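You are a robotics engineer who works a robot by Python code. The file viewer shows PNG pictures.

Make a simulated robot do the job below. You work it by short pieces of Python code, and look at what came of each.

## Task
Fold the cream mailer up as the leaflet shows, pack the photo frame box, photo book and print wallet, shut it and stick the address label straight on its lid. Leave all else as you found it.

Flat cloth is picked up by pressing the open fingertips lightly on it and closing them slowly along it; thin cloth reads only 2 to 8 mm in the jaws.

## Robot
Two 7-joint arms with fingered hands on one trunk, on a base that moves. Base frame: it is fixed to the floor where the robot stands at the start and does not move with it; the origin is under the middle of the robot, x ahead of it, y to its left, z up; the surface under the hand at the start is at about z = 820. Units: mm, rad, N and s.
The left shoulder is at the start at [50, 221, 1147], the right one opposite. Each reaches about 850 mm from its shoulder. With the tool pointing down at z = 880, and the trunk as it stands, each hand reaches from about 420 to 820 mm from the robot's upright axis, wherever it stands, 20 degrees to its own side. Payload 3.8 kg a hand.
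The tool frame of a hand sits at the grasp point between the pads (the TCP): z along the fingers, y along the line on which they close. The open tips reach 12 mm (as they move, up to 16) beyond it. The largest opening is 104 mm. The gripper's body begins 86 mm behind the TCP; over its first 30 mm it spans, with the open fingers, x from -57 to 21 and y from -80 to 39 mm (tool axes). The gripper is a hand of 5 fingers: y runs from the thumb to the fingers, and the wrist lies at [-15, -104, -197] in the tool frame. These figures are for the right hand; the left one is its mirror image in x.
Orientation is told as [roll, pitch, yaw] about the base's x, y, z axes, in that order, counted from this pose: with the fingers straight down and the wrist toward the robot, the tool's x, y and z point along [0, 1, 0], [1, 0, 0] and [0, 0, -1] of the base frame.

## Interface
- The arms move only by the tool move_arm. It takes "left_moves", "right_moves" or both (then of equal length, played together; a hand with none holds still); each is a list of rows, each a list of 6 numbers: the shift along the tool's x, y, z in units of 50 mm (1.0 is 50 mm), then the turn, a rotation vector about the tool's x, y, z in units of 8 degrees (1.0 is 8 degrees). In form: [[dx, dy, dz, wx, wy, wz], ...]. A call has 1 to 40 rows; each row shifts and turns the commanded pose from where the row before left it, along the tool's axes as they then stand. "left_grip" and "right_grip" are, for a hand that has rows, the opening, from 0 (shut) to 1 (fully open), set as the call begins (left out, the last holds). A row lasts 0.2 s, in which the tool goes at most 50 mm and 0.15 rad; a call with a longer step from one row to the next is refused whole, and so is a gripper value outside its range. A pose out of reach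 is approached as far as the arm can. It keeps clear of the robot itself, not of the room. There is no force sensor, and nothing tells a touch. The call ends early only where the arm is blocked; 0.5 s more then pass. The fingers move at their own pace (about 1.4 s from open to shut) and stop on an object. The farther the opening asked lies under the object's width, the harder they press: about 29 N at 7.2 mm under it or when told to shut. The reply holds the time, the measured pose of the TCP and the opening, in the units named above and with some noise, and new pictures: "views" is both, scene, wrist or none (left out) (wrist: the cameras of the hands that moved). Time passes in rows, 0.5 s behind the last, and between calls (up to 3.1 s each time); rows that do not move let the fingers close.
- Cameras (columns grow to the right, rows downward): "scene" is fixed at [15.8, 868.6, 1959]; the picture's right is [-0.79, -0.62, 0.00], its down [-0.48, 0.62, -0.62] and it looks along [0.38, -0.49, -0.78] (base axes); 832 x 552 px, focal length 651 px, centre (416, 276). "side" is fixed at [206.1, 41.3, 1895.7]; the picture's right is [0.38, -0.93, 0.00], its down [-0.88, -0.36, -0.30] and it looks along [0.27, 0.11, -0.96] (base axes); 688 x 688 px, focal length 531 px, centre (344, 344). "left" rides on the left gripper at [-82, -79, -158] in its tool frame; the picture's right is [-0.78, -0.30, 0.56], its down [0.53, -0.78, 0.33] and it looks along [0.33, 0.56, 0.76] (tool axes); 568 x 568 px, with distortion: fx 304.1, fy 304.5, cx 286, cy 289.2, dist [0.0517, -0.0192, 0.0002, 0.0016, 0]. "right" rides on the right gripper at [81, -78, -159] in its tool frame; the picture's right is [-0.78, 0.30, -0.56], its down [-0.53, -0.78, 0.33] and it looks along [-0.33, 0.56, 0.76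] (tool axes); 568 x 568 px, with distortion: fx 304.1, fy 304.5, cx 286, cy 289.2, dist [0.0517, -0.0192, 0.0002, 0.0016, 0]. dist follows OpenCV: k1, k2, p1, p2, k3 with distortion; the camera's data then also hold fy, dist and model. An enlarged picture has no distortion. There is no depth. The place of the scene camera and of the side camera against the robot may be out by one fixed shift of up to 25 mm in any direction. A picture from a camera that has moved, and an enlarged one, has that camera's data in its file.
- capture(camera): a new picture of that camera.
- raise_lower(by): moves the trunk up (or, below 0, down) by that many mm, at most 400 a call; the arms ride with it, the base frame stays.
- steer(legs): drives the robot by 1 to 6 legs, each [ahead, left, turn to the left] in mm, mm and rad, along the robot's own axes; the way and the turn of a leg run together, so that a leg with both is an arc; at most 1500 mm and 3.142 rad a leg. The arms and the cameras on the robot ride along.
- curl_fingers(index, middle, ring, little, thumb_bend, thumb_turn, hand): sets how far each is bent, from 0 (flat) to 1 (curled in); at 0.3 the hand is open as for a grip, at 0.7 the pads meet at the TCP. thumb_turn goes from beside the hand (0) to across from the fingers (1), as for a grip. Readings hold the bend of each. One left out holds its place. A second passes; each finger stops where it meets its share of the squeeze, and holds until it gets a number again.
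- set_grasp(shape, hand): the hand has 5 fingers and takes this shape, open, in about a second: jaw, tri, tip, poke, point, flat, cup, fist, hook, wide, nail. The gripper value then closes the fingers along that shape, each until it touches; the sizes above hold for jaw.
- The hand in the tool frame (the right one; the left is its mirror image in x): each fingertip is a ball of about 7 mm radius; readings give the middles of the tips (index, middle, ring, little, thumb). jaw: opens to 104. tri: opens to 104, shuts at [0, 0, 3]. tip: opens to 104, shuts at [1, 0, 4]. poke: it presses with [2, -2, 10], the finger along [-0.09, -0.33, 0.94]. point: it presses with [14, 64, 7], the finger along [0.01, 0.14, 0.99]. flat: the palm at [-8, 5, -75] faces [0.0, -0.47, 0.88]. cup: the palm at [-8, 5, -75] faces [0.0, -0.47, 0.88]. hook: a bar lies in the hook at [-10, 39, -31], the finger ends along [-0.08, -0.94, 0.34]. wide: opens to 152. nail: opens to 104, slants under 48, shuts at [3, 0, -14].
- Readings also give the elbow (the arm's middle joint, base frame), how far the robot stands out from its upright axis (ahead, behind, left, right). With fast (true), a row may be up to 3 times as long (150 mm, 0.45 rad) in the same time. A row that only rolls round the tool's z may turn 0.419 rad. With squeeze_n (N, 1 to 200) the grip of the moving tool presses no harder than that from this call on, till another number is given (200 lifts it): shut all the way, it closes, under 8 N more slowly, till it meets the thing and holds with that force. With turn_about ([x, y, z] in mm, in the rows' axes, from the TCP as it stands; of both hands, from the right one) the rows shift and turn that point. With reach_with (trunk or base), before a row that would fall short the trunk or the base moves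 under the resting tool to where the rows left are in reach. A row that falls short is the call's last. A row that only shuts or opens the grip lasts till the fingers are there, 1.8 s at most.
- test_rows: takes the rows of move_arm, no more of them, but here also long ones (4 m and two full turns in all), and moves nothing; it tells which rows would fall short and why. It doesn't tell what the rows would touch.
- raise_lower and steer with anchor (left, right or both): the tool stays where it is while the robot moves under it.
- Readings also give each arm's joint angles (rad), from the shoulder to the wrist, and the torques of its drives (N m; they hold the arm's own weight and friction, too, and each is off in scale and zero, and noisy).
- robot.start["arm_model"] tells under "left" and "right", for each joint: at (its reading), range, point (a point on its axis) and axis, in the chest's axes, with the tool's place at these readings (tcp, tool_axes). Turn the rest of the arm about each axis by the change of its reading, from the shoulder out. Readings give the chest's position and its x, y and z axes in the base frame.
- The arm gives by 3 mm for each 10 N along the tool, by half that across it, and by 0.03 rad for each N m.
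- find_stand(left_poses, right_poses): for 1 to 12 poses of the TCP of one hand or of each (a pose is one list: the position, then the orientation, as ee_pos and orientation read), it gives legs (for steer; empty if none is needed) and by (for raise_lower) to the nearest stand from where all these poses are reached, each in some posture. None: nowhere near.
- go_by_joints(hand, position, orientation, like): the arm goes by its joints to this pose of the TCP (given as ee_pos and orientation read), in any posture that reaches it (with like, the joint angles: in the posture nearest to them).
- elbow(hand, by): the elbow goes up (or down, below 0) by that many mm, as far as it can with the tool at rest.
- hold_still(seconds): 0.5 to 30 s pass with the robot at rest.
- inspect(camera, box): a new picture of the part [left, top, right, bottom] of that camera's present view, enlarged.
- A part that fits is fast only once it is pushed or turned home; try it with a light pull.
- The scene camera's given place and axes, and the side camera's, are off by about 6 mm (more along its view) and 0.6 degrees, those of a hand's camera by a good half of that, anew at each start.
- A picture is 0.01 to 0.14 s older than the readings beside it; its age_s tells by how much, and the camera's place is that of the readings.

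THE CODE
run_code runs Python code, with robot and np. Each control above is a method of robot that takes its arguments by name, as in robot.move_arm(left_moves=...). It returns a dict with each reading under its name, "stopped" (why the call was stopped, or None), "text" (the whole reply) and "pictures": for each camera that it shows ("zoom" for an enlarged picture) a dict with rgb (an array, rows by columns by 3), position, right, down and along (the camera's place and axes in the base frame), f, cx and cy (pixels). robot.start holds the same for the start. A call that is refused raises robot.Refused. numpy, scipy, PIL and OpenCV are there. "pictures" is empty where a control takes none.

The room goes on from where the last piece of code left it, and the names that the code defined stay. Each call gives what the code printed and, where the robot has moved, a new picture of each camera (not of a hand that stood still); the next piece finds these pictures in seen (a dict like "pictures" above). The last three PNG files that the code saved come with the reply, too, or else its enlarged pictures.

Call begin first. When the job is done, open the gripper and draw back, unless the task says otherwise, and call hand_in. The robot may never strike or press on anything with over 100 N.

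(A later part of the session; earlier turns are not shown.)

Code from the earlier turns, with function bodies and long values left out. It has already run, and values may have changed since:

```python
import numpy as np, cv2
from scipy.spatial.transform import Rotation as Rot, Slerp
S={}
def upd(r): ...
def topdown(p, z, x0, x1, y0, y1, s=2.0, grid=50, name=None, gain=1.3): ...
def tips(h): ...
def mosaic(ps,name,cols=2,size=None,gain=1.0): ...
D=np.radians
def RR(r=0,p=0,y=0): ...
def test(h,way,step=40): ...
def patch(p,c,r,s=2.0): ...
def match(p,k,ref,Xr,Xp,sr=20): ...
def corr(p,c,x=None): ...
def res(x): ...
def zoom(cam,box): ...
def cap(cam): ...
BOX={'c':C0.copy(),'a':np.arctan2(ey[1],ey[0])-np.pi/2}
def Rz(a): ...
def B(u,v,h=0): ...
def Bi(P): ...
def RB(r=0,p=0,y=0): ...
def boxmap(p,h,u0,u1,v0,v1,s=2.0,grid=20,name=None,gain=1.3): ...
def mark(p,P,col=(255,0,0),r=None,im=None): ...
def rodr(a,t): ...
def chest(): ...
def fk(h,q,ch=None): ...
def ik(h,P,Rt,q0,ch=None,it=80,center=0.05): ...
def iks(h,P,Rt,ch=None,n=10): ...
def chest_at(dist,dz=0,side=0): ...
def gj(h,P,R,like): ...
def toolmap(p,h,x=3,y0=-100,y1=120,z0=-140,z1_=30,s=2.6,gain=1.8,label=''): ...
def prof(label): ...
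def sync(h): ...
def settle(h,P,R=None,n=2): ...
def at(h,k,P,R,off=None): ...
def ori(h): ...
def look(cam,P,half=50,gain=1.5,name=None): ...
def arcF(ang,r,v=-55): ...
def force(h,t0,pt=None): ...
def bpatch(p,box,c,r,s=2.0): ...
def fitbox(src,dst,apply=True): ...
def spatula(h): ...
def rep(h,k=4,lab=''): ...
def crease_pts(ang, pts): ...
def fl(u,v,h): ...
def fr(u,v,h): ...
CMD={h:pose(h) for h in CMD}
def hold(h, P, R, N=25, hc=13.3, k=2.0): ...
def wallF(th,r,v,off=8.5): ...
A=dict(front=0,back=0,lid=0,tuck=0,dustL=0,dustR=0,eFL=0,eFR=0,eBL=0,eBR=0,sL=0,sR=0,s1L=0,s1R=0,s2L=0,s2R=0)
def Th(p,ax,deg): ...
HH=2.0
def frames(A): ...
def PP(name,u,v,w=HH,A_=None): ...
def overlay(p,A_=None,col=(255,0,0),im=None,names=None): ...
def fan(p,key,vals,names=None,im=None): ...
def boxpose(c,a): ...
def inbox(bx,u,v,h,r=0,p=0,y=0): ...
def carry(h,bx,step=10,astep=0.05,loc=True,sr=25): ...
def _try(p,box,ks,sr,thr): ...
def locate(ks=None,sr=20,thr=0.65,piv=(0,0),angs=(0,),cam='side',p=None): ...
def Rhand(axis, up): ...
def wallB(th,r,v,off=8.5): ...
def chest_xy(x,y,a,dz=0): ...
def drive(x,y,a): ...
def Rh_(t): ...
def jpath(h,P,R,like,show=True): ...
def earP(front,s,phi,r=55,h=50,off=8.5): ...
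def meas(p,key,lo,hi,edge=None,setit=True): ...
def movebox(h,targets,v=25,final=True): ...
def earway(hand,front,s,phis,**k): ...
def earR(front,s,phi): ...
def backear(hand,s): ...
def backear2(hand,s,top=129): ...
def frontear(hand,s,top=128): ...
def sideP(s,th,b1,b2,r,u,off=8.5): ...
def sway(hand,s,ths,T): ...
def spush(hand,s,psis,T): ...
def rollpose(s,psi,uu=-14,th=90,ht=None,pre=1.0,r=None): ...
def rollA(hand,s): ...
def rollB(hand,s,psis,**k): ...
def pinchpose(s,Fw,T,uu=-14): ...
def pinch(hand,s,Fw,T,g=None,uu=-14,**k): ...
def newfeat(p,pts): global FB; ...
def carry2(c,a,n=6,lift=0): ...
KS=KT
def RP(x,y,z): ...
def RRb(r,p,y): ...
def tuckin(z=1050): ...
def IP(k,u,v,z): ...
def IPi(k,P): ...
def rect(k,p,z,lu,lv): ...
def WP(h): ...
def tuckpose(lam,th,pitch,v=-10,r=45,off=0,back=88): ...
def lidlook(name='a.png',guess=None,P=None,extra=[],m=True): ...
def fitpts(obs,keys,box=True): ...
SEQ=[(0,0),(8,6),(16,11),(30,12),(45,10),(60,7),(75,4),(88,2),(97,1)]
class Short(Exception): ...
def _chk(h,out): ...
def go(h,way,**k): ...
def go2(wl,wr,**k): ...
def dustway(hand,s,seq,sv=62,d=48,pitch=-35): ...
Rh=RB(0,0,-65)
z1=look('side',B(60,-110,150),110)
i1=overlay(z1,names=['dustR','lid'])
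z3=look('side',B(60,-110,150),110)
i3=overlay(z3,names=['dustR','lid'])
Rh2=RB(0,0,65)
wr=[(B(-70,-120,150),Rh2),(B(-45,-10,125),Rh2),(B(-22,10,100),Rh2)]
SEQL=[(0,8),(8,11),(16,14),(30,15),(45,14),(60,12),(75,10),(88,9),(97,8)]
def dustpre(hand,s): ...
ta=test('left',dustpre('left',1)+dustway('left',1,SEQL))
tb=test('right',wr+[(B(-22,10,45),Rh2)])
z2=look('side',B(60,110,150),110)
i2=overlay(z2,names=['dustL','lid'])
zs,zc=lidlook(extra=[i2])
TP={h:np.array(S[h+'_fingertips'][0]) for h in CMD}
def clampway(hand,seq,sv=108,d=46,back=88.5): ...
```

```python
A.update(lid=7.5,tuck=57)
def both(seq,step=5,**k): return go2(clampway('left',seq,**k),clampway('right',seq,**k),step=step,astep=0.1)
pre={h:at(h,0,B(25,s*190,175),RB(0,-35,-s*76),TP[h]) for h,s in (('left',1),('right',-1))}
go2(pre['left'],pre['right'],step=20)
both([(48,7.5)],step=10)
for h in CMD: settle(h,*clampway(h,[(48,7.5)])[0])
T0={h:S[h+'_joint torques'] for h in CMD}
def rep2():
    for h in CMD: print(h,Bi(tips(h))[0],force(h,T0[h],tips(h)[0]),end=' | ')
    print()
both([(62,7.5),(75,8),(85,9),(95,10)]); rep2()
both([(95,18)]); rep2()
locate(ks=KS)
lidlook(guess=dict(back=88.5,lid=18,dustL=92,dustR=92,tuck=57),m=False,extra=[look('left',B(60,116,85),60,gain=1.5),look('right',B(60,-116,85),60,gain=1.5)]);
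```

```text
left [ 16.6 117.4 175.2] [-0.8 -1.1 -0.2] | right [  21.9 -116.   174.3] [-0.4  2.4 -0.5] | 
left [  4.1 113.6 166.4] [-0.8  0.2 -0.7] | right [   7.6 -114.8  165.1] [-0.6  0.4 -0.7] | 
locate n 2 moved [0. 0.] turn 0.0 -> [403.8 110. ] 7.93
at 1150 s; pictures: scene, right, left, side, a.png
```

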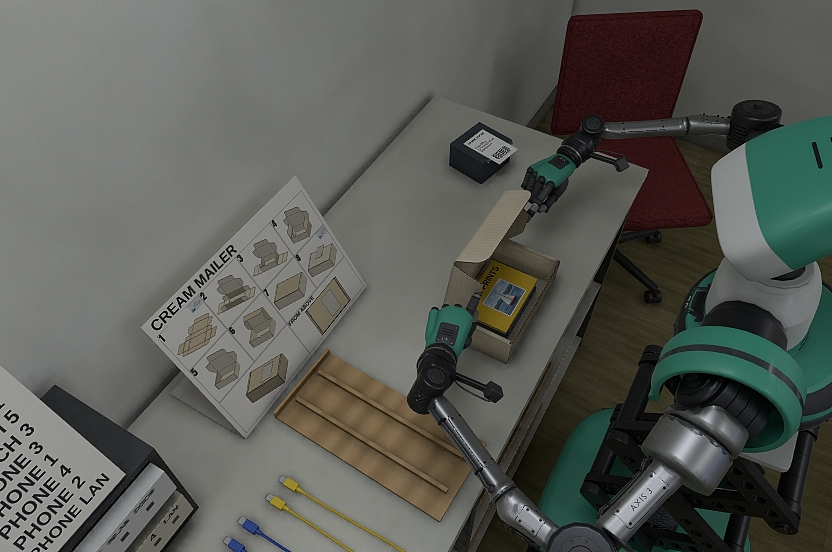

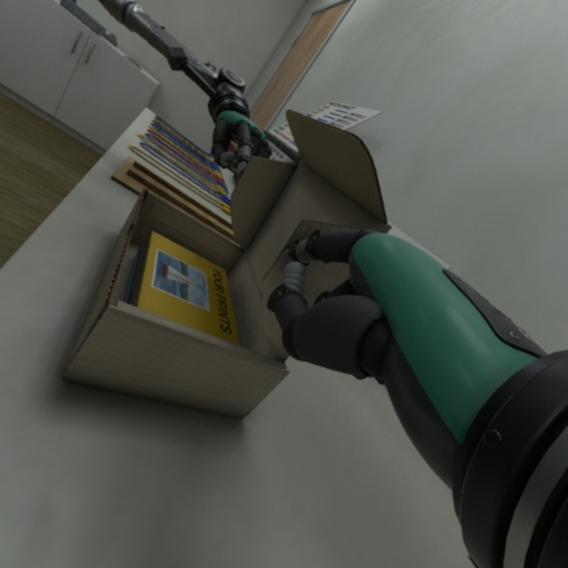

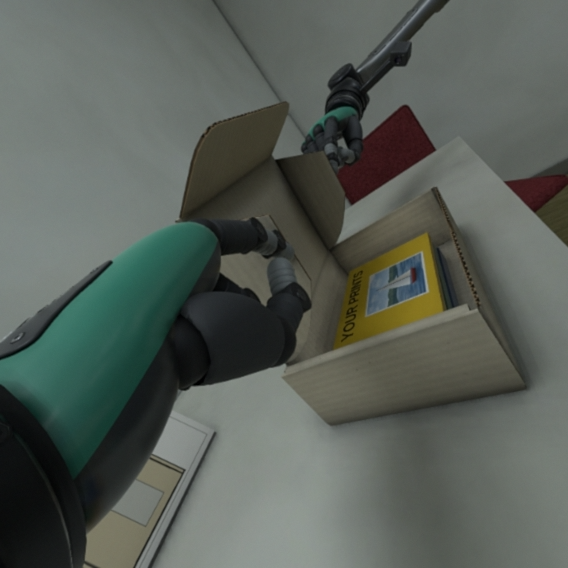

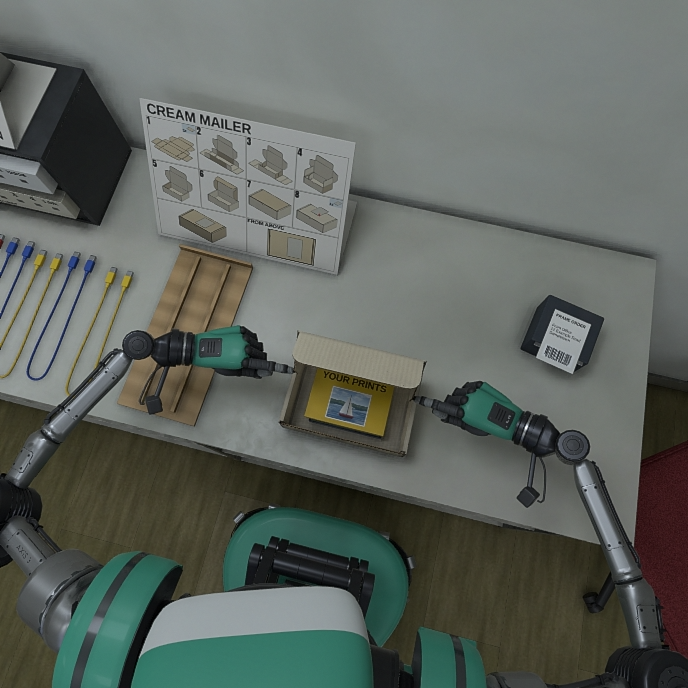

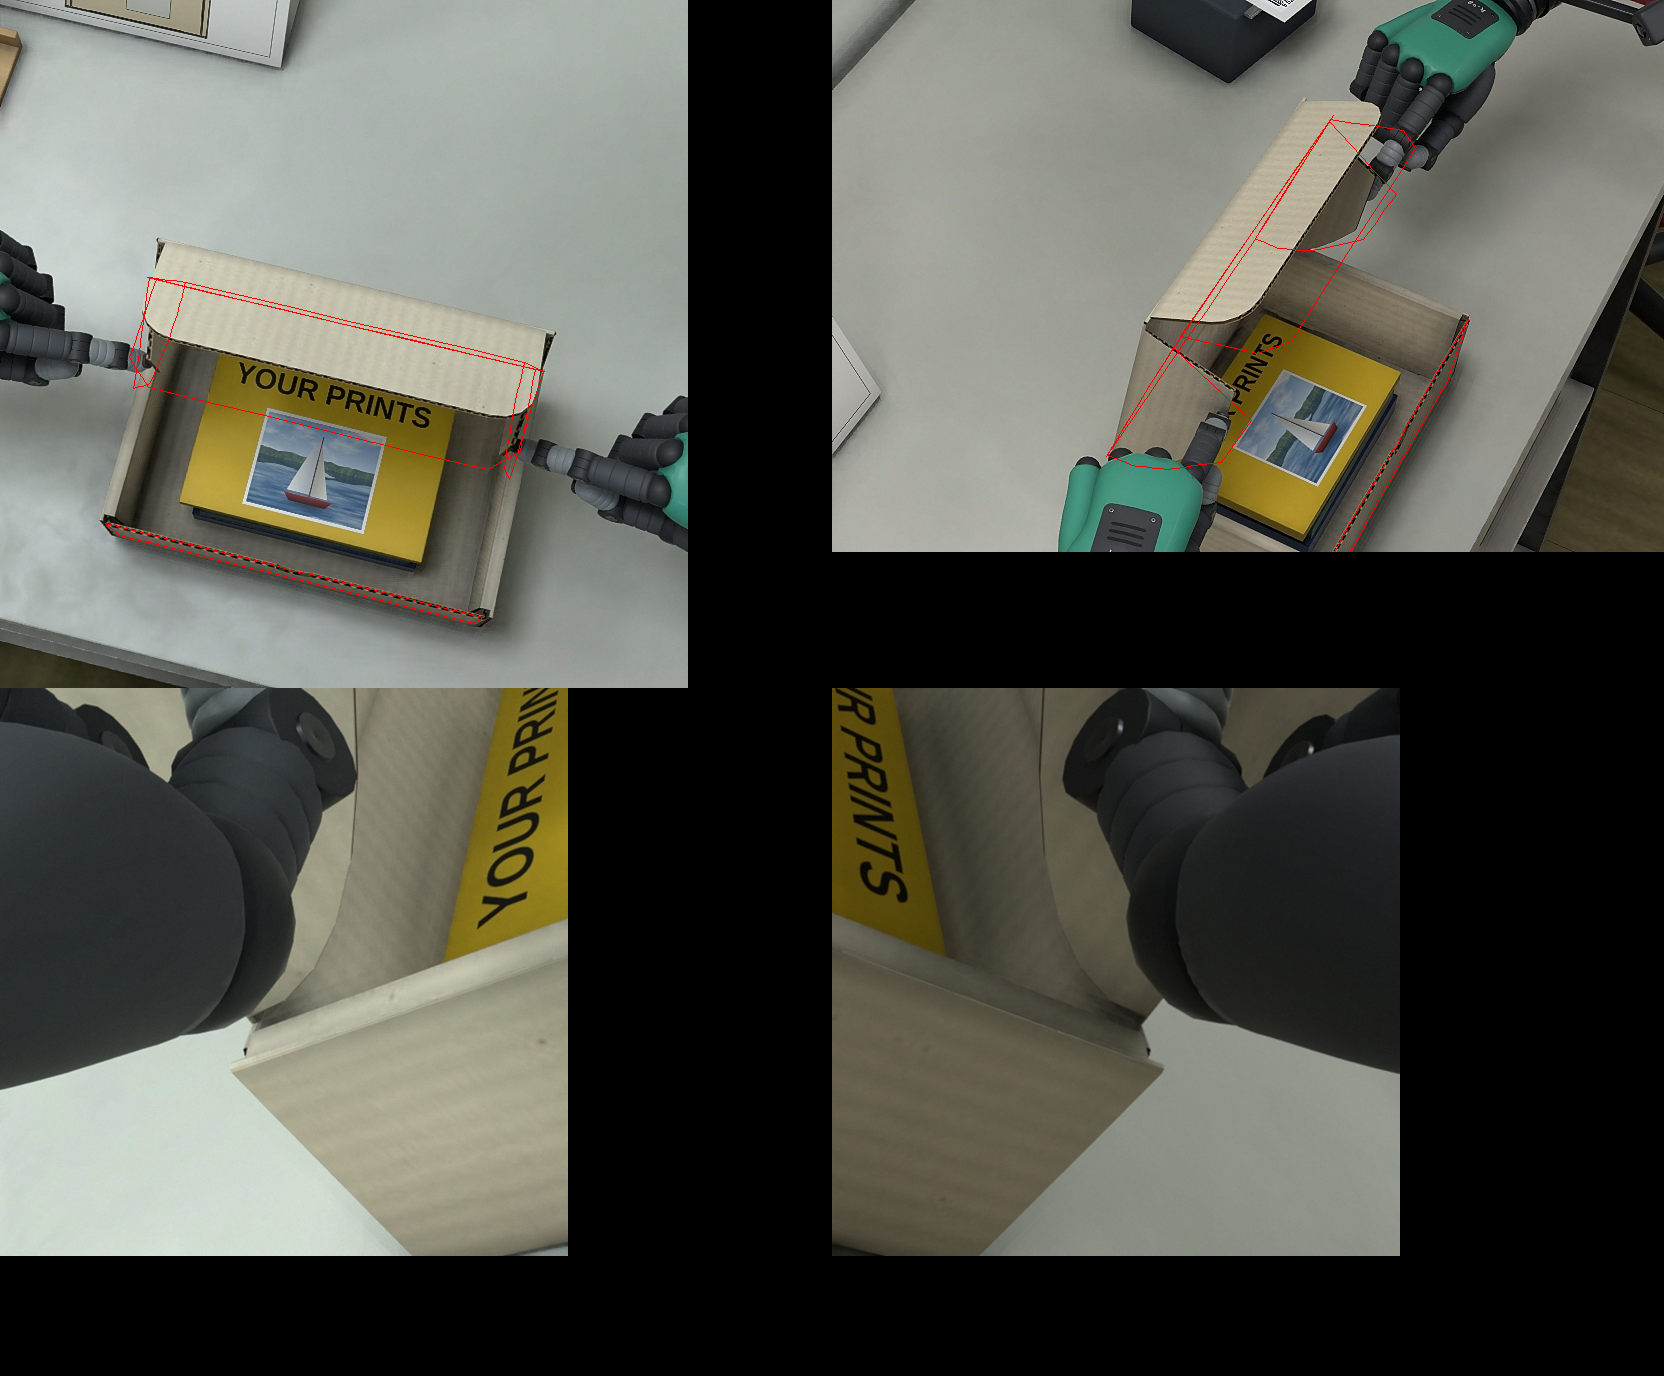

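```python
q={h:Bi(CMD[h][0]) for h in CMD}
go2((B(*(q['left']+[5,45,5])),None),(B(*(q['right']+[5,-45,5])),None),step=8)
go2((B(*(q['left']+[0,110,50])),None),(B(*(q['right']+[0,-110,50])),None),step=20)
for h in CMD: upd(robot.set_grasp(shape='tip',hand=h))
go2((CMD['left'][0],None),(CMD['right'][0],None),gl=0.58,gr=0.58,hold=8)
for h in CMD: print(S[h+'_width'],S[h+'_fingertips'])
A.update(back=87.5,lid=8,dustL=64,dustR=64,tuck=57); locate(ks=KS); zs,zc=lidlook(m=False)
def tent(hand,lam,be=93,up=0,th=60,back=88.5,spin=15,sv=110,d=46,r=22):
    s=1 if hand=='left' else -1; n='L' if s>0 else 'R'; A_={**A,'back':back,'lid':lam,'dust'+n:93,'tuck':th}
    T=PP('dust'+n,152+sv,s*(112+d),HH-8.3,A_); I=PP('tuck',306+r,s*86,HH-8.3,A_)
    m=PP('tuck',306+r,s*86,HH-9.3,A_)-I
    y=(I-T)/np.linalg.norm(I-T); z=Rz(BOX['a'])@[0,-s,0]; z-=y*(z@y); z/=np.linalg.norm(z)
    z=Rot.from_rotvec(y*D(spin)*s).apply(z); R=np.stack([np.cross(y,z),y,z],1)
    T2=PP('dust'+n,152+sv,s*(112+d),HH-8.3,{**A_,'dust'+n:be})
    tt=np.array(S[hand+'_fingertips'][4]); return (T2+m*up-R@tt,R),np.linalg.norm(I-T)
for h in CMD:
    (P,R),L=tent(h,8); print(h,L,Bi(P),'z',R[:,2]@Rz(BOX['a']),'wrist',Bi(P+R@[15 if h=='left' else -15,-104,-197]),'cam',Bi(P+R@[-82 if h=='left' else 82,-79,-158]))
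    (P,R),L=tent(h,60); print(h,L,Bi(P),'z',R[:,2]@Rz(BOX['a']),'wrist',Bi(P+R@[15 if h=='left' else -15,-104,-197]),'cam',Bi(P+R@[-82 if h=='left' else 82,-79,-158]))
    print(test(h,[tent(h,8,45,12)[0],tent(h,8,93,12)[0]]+[tent(h,l)[0] for l in (8,25,45,60)])[:300].split('\n')[0])
```

```text
60.2 [[0.5, 36.9, 3.9], [9.1, -3.6, -46.6], [25.1, -6.9, -56.0], [36.7, -7.5, -62.1], [0.6, -37.7, 3.4]]
61.2 [[0.0, 37.3, 3.9], [-8.8, -4.7, -45.9], [-24.6, -6.9, -55.6], [-36.9, -8.6, -61.9], [-0.2, -37.7, 3.2]]
locate n 2 moved [0. 0.] turn 0.0 -> [403.8 110. ] 7.93
left 76.6423016056099 [ 33.4 105.  212.9] z [ 0.1 -0.9 -0.5] wrist [ -5.6 324.9 212.6] cam [-85.2 257.4 238.5]
left 76.64230160560989 [-57.  105.  122.4] z [ 0.4 -0.9 -0.2] wrist [-80.8 324.9  91.5] cam [-150.2  257.4   44.8]
every row is in reach
right 76.64230160560993 [  33.8 -105.   212.7] z [ 0.1  0.9 -0.5] wrist [  -5.2 -324.8  212.4] cam [ -84.8 -257.3  238.3]
right 76.64230160560987 [ -56.6 -105.   122.6] z [ 0.4  0.9 -0.2] wrist [ -80.5 -324.8   91.7] cam [-149.8 -257.3   45. ]
every row is in reach
at 1158 s; pictures: scene, right, left, side, a.png
```

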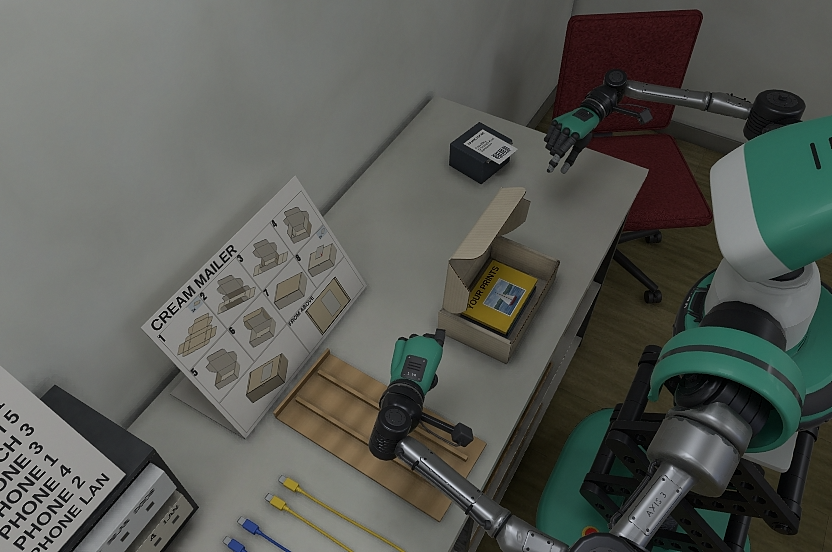

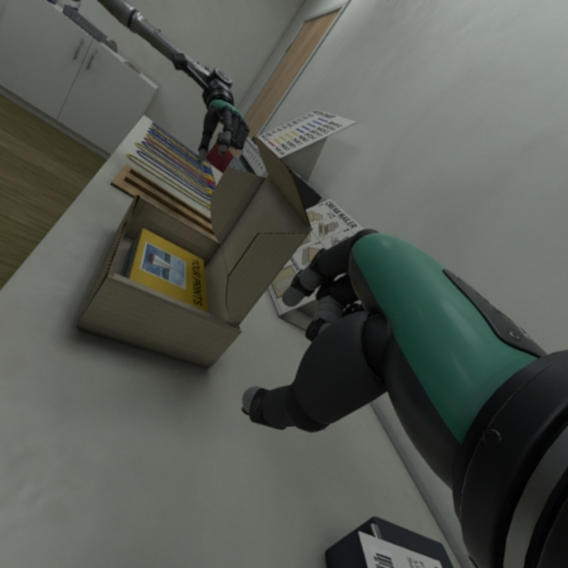

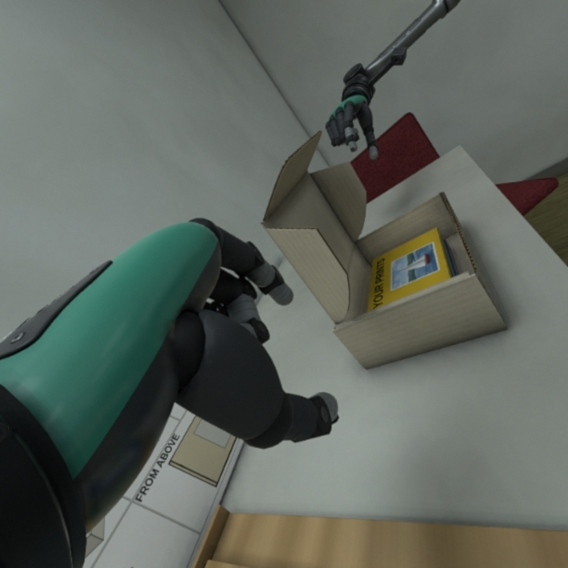

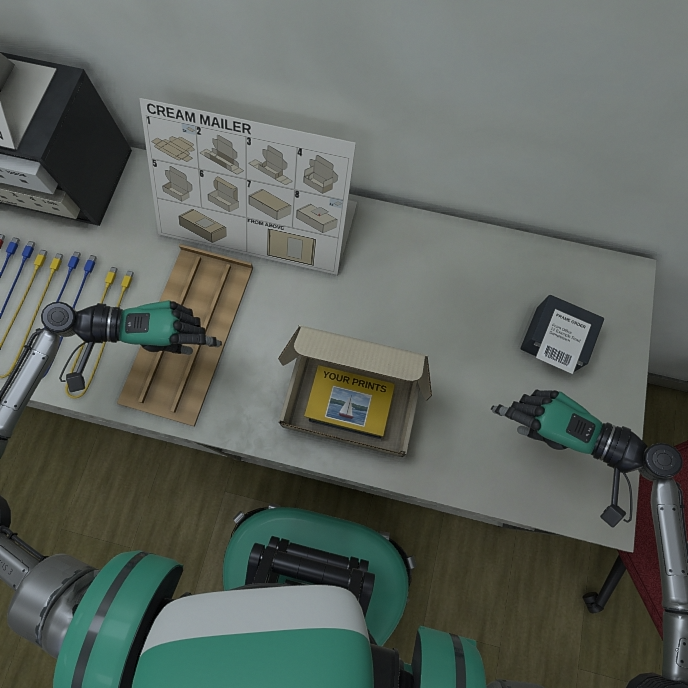

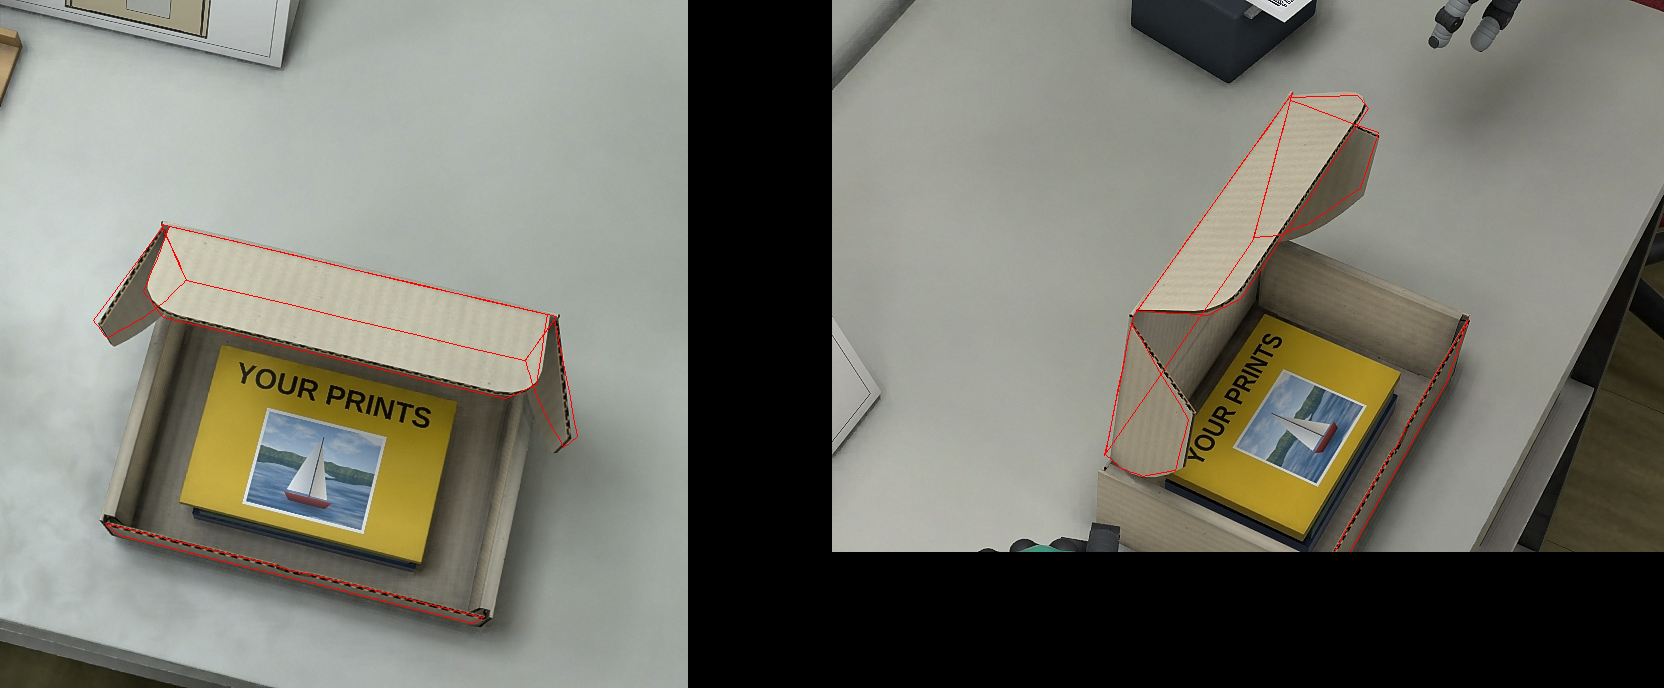

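```python
go2((CMD['left'][0],None),(CMD['right'][0],None),gl=0.6,gr=0.6,hold=4)
def tw(hand,lam,be=93,up=0,th=60): return tent(hand,lam,be,up,th,spin=np.interp(lam,[8,60],[15,-3]))[0]
for h in CMD:
    P,R=tw(h,60); print(h,S[h+'_fingertips'][0],'wrist',Bi(P+R@[15 if h=='left' else -15,-104,-197]),'cam',Bi(P+R@[-82 if h=='left' else 82,-79,-158]))
    print(test(h,[tw(h,8,45,14),tw(h,8,93,8)]+[tw(h,l) for l in (8,25,45,60)])[:300].split('\n')[0])
def bothT(seq,step=5): return go2([tw('left',*a) for a in seq],[tw('right',*a) for a in seq],step=step,astep=0.06)
pre={h:(tw(h,8,50,16)[0]+Rz(BOX['a'])@[0,s*45,5],tw(h,8)[1]) for h,s in (('left',1),('right',-1))}
go2(pre['left'],pre['right'],step=20)
bothT([(8,50,16)],step=10)
for h in CMD: settle(h,*tw(h,8,50,16))
T0={h:S[h+'_joint torques'] for h in CMD}
def rep2():
    for h in CMD: print(h,'idx',Bi(tips(h))[0],'th',Bi(tips(h))[4],'F',force(h,T0[h]))
bothT([(8,70,12),(8,85,7),(9,93,3),(12,93,0)]); rep2()
bothT([(18,),(25,)]); rep2()
locate(ks=KS)
lidlook(guess=dict(back=88.5,lid=25,dustL=92,dustR=92,tuck=60),m=False,extra=[cap('left'),cap('right')]);
```

```text
left [0.1, 37.5, 3.7] wrist [-27.6 325.9 126.8] cam [-116.4  284.7   82.3]
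every row is in reach
right [-0.2, 38.4, 3.8] wrist [ -27.9 -325.4  126.6] cam [-116.6 -284.2   82. ]
every row is in reach
left idx [ 34.   85.1 241.4] th [ 14.8 118.4 174.4] F [-0.6 -3.4 -1.4]
right idx [ 35.8 -84.3 241.8] th [  15.5 -118.9  173.9] F [ 0.2  3.6 -1.4]
left idx [ -1.9  84.6 226.6] th [ -7.5 117.4 156.9] F [-2.7 -3.1 -1.8]
right idx [ -4.1 -84.4 224.7] th [  -7.7 -115.7  158.9] F [-1.1  4.5 -2.3]
locate n 3 moved [-0.1 -0.2] turn 0.0 -> [403.6 109.8] 7.94
at 1170 s; pictures: scene, right, left, side, a.png
```

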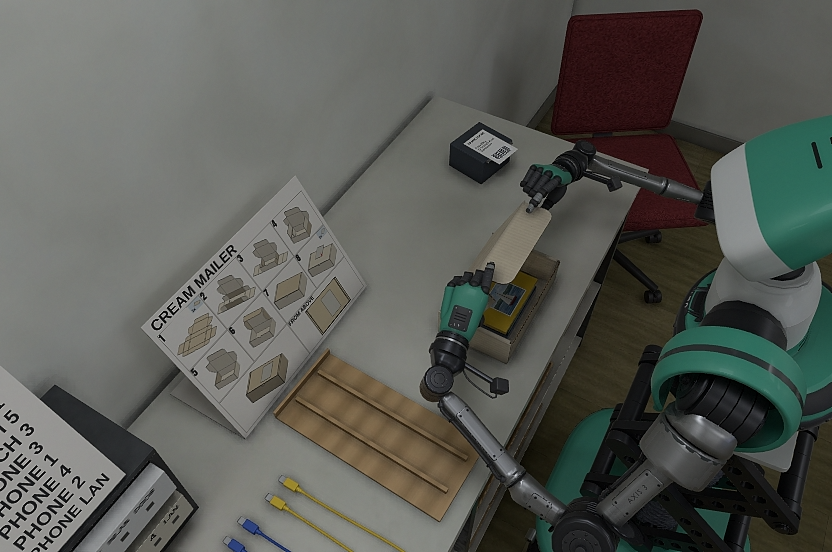

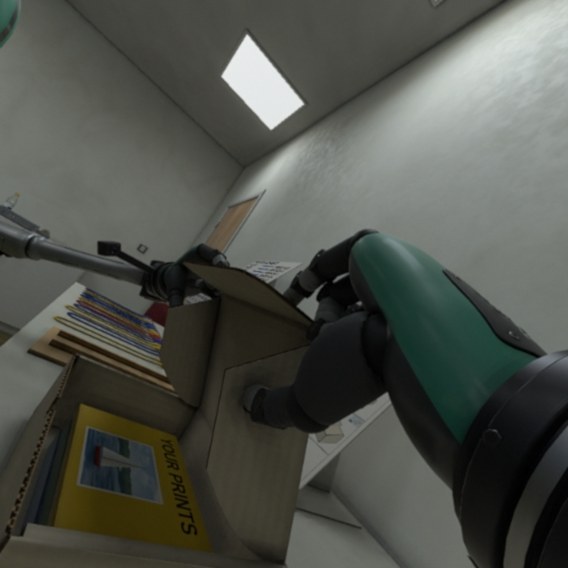

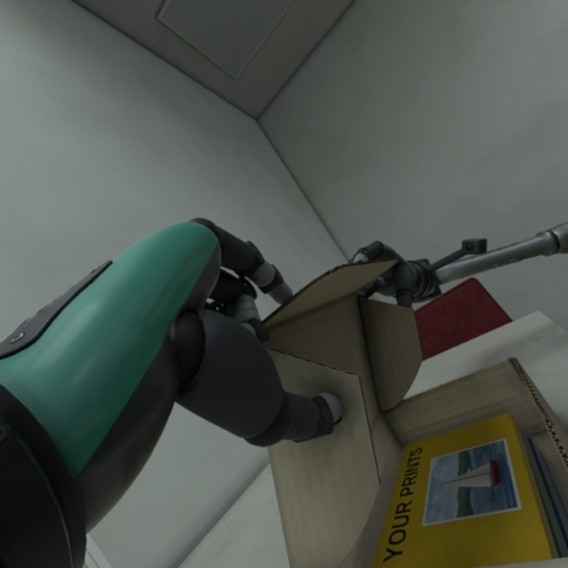

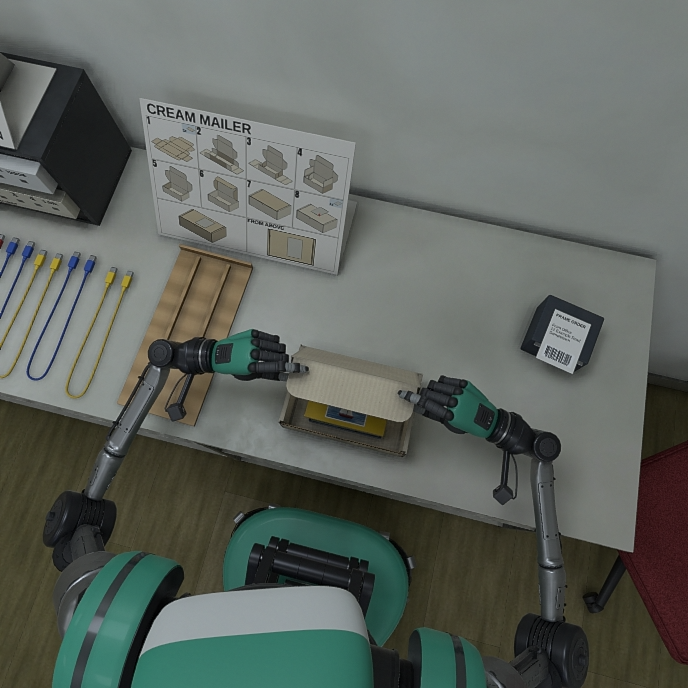

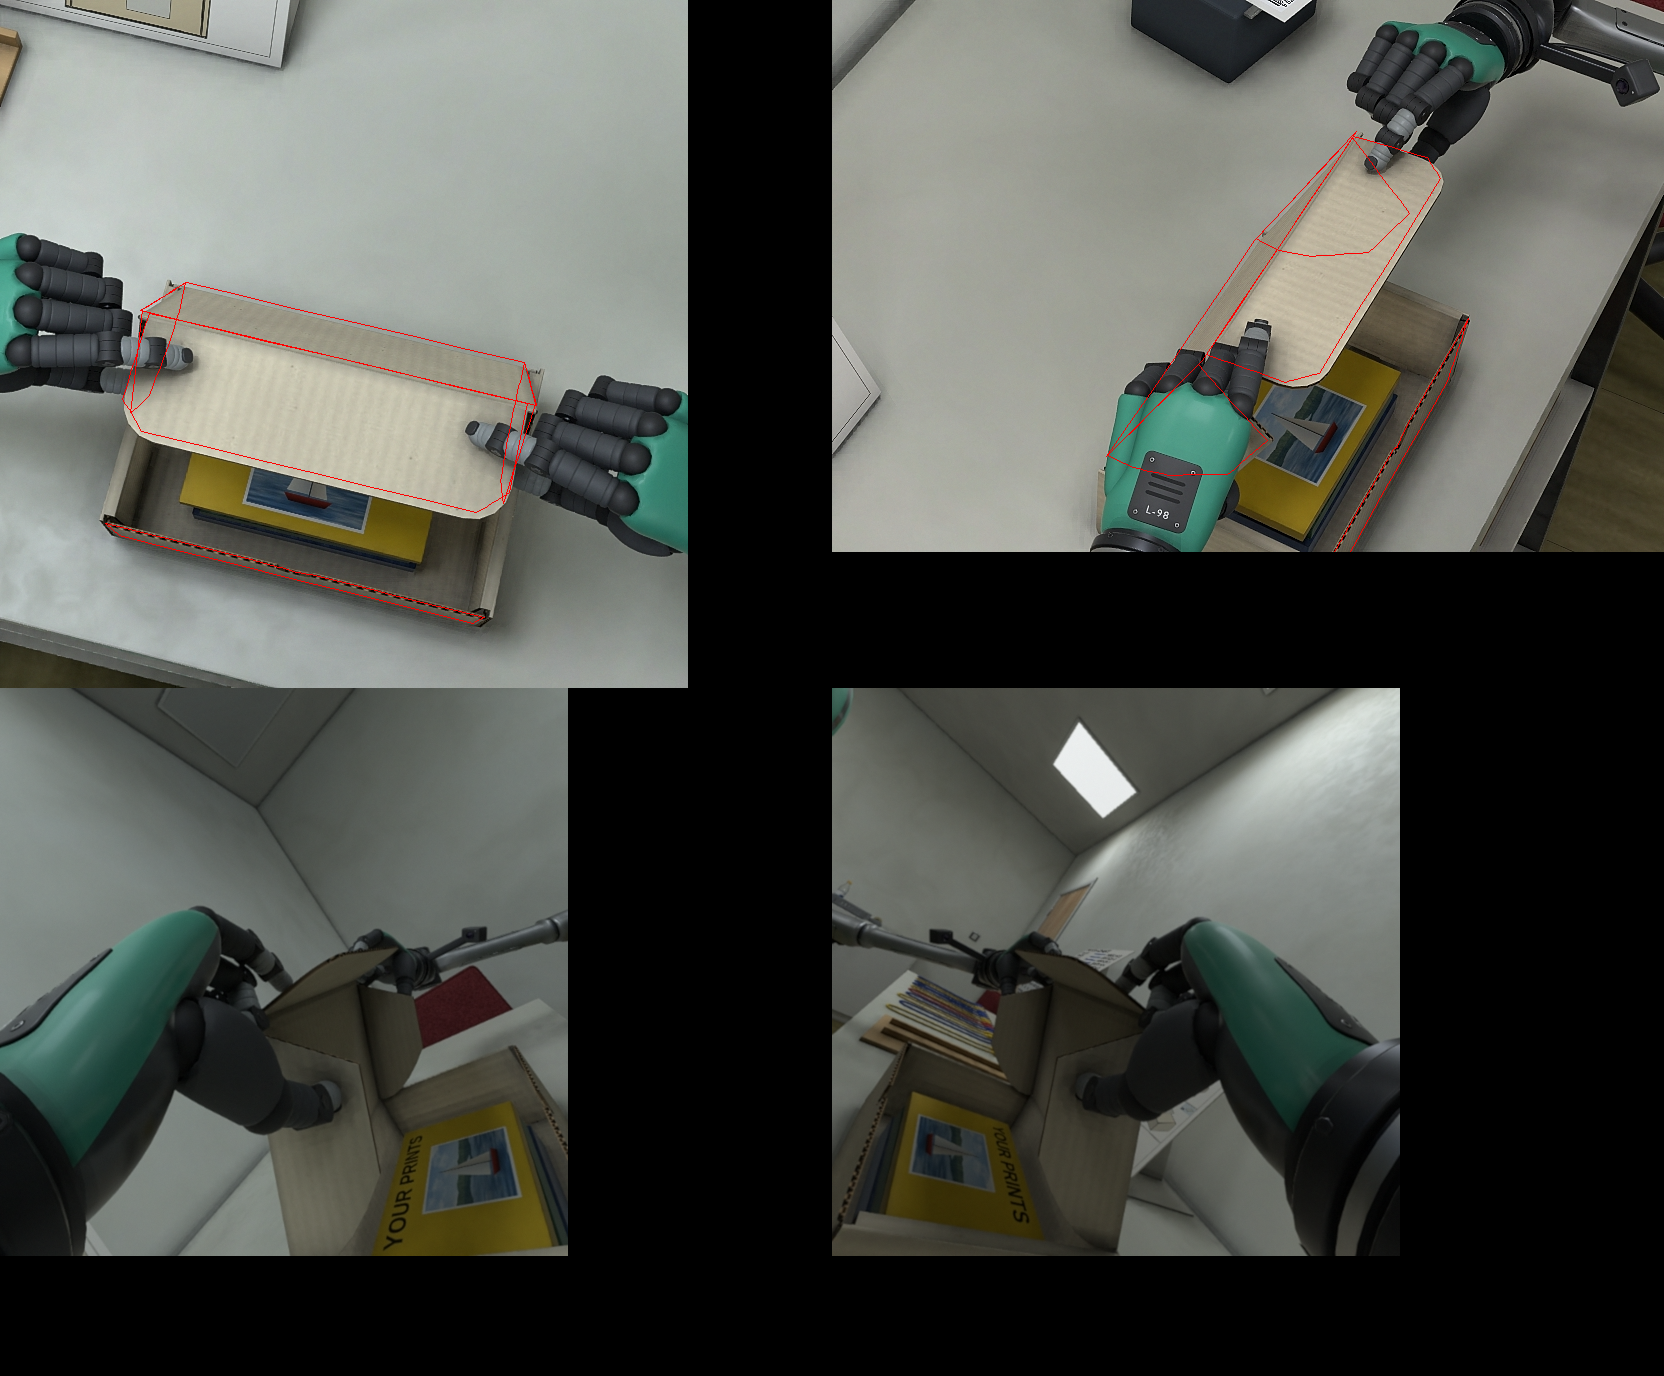

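```python
bothT([(32,92),(40,92)]); rep2()
bothT([(48,92),(53,92),(58,92)]); rep2()
locate(ks=KS)
lidlook(guess=dict(lid=58),m=False,P=B(0,0,110),extra=[cap('left'),cap('right')]);
```

```text
left idx [-36.6  86.1 203.8] th [-25.4 118.9 135.7] F [-1.6 -5.9 -0.7]
right idx [-38.4 -86.9 199.2] th [ -24.5 -119.   131.1] F [-1.2  5.3 -3.3]
left idx [-70.2  84.7 158.8] th [-38.5 118.1  97.8] F [-2.6 -6.7 -1.8]
right idx [-72.  -86.4 157. ] th [ -37.9 -118.7   96.6] F [-1.1  6.7 -2.9]
locate failed
at 1175 s; pictures: scene, right, left, side, a.png
```

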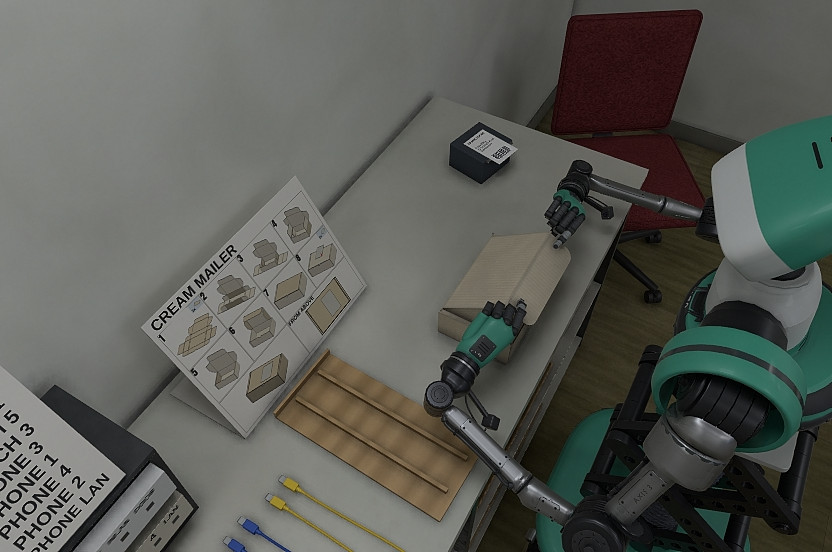

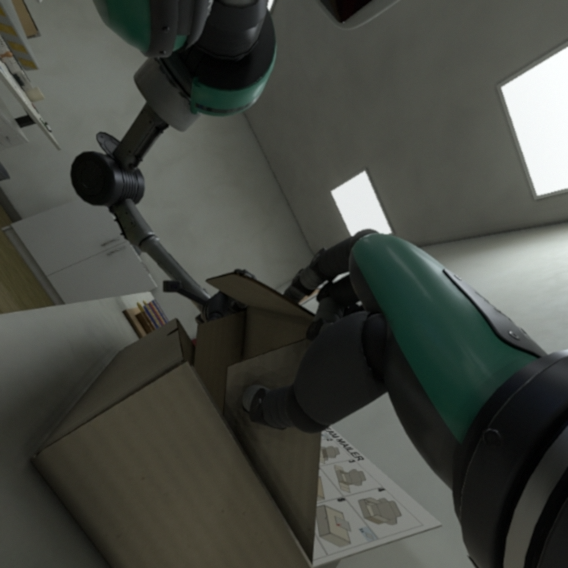

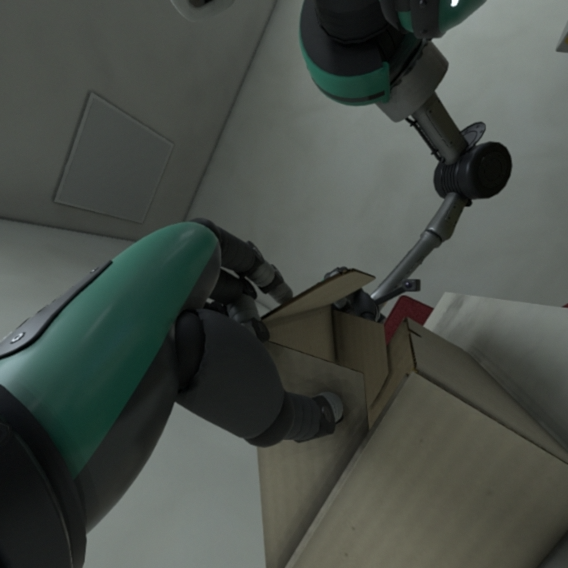

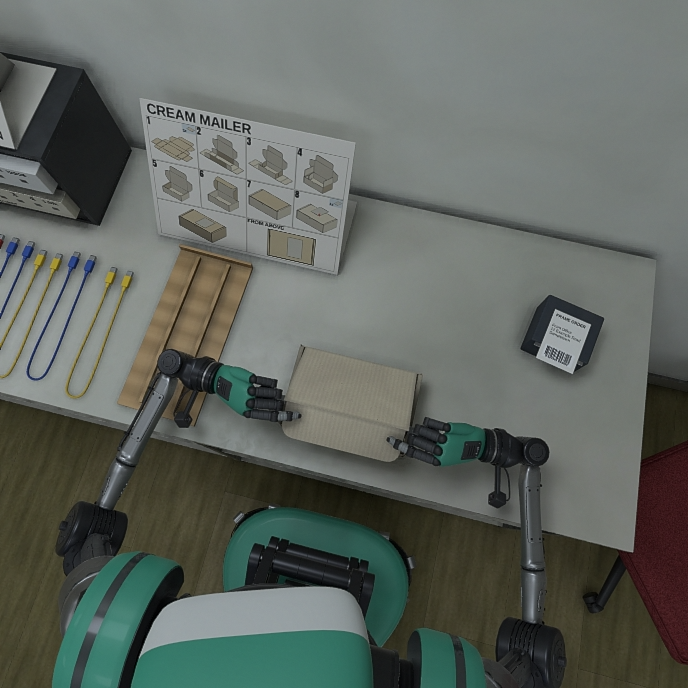

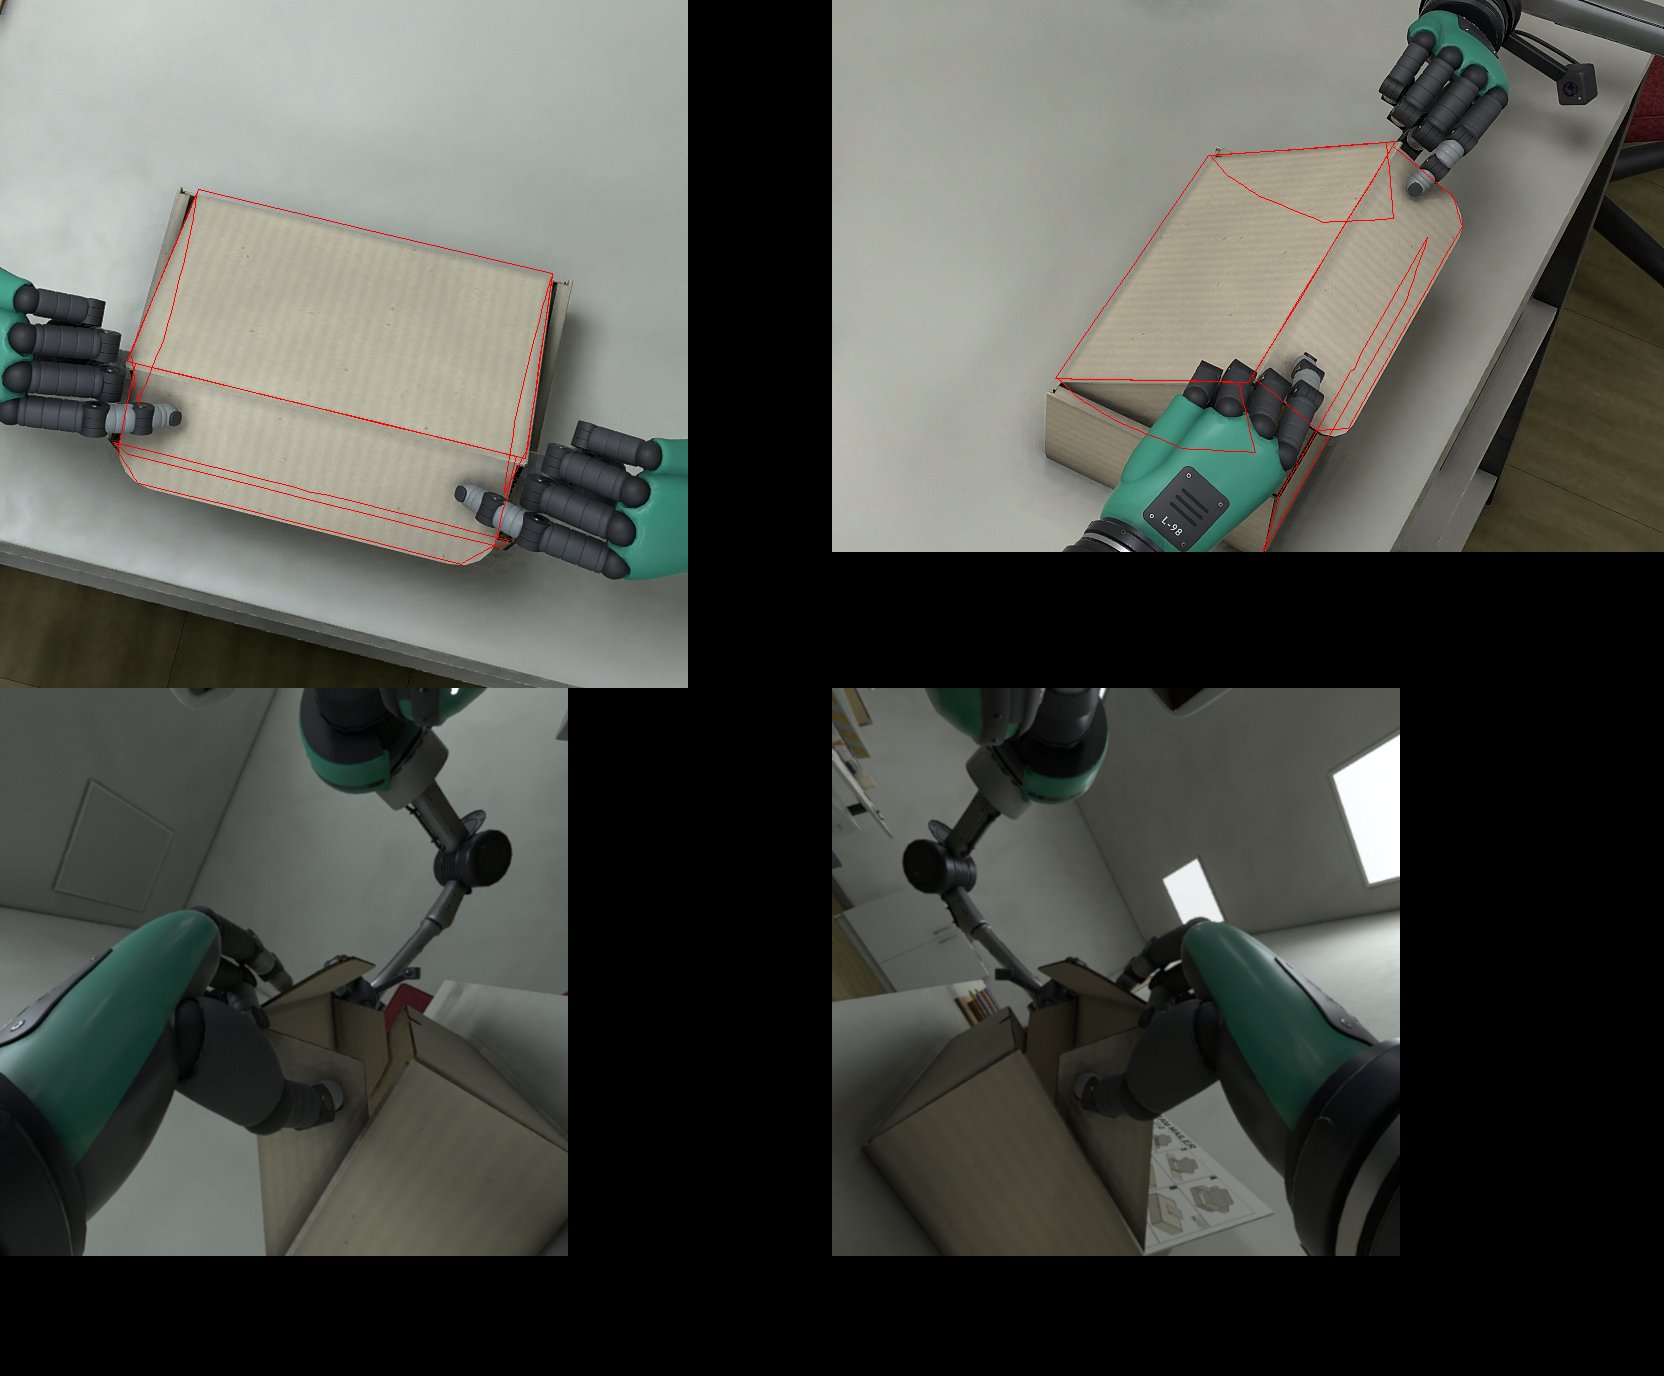

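```python
def outw(h,w,o): s=1 if h=='left' else -1; return (w[0]+Rz(BOX['a'])@[0,s*o,0],w[1])
go2([outw('left',tw('left',l,92),8) for l in (58,52,44,36)],[outw('right',tw('right',l,92),8) for l in (58,52,44,36)],step=5,astep=0.06)
go2(outw('left',tw('left',30,92,15),70),outw('right',tw('right',30,92,15),70),step=12)
locate(ks=KS)
zs,zc=lidlook(guess=dict(lid=45,tuck=57,dustL=88,dustR=88),m=False,P=B(0,0,110),extra=[cap('left'),cap('right')]);
```

```text
locate failed
at 1180 s; pictures: scene, right, left, side, a.png
```

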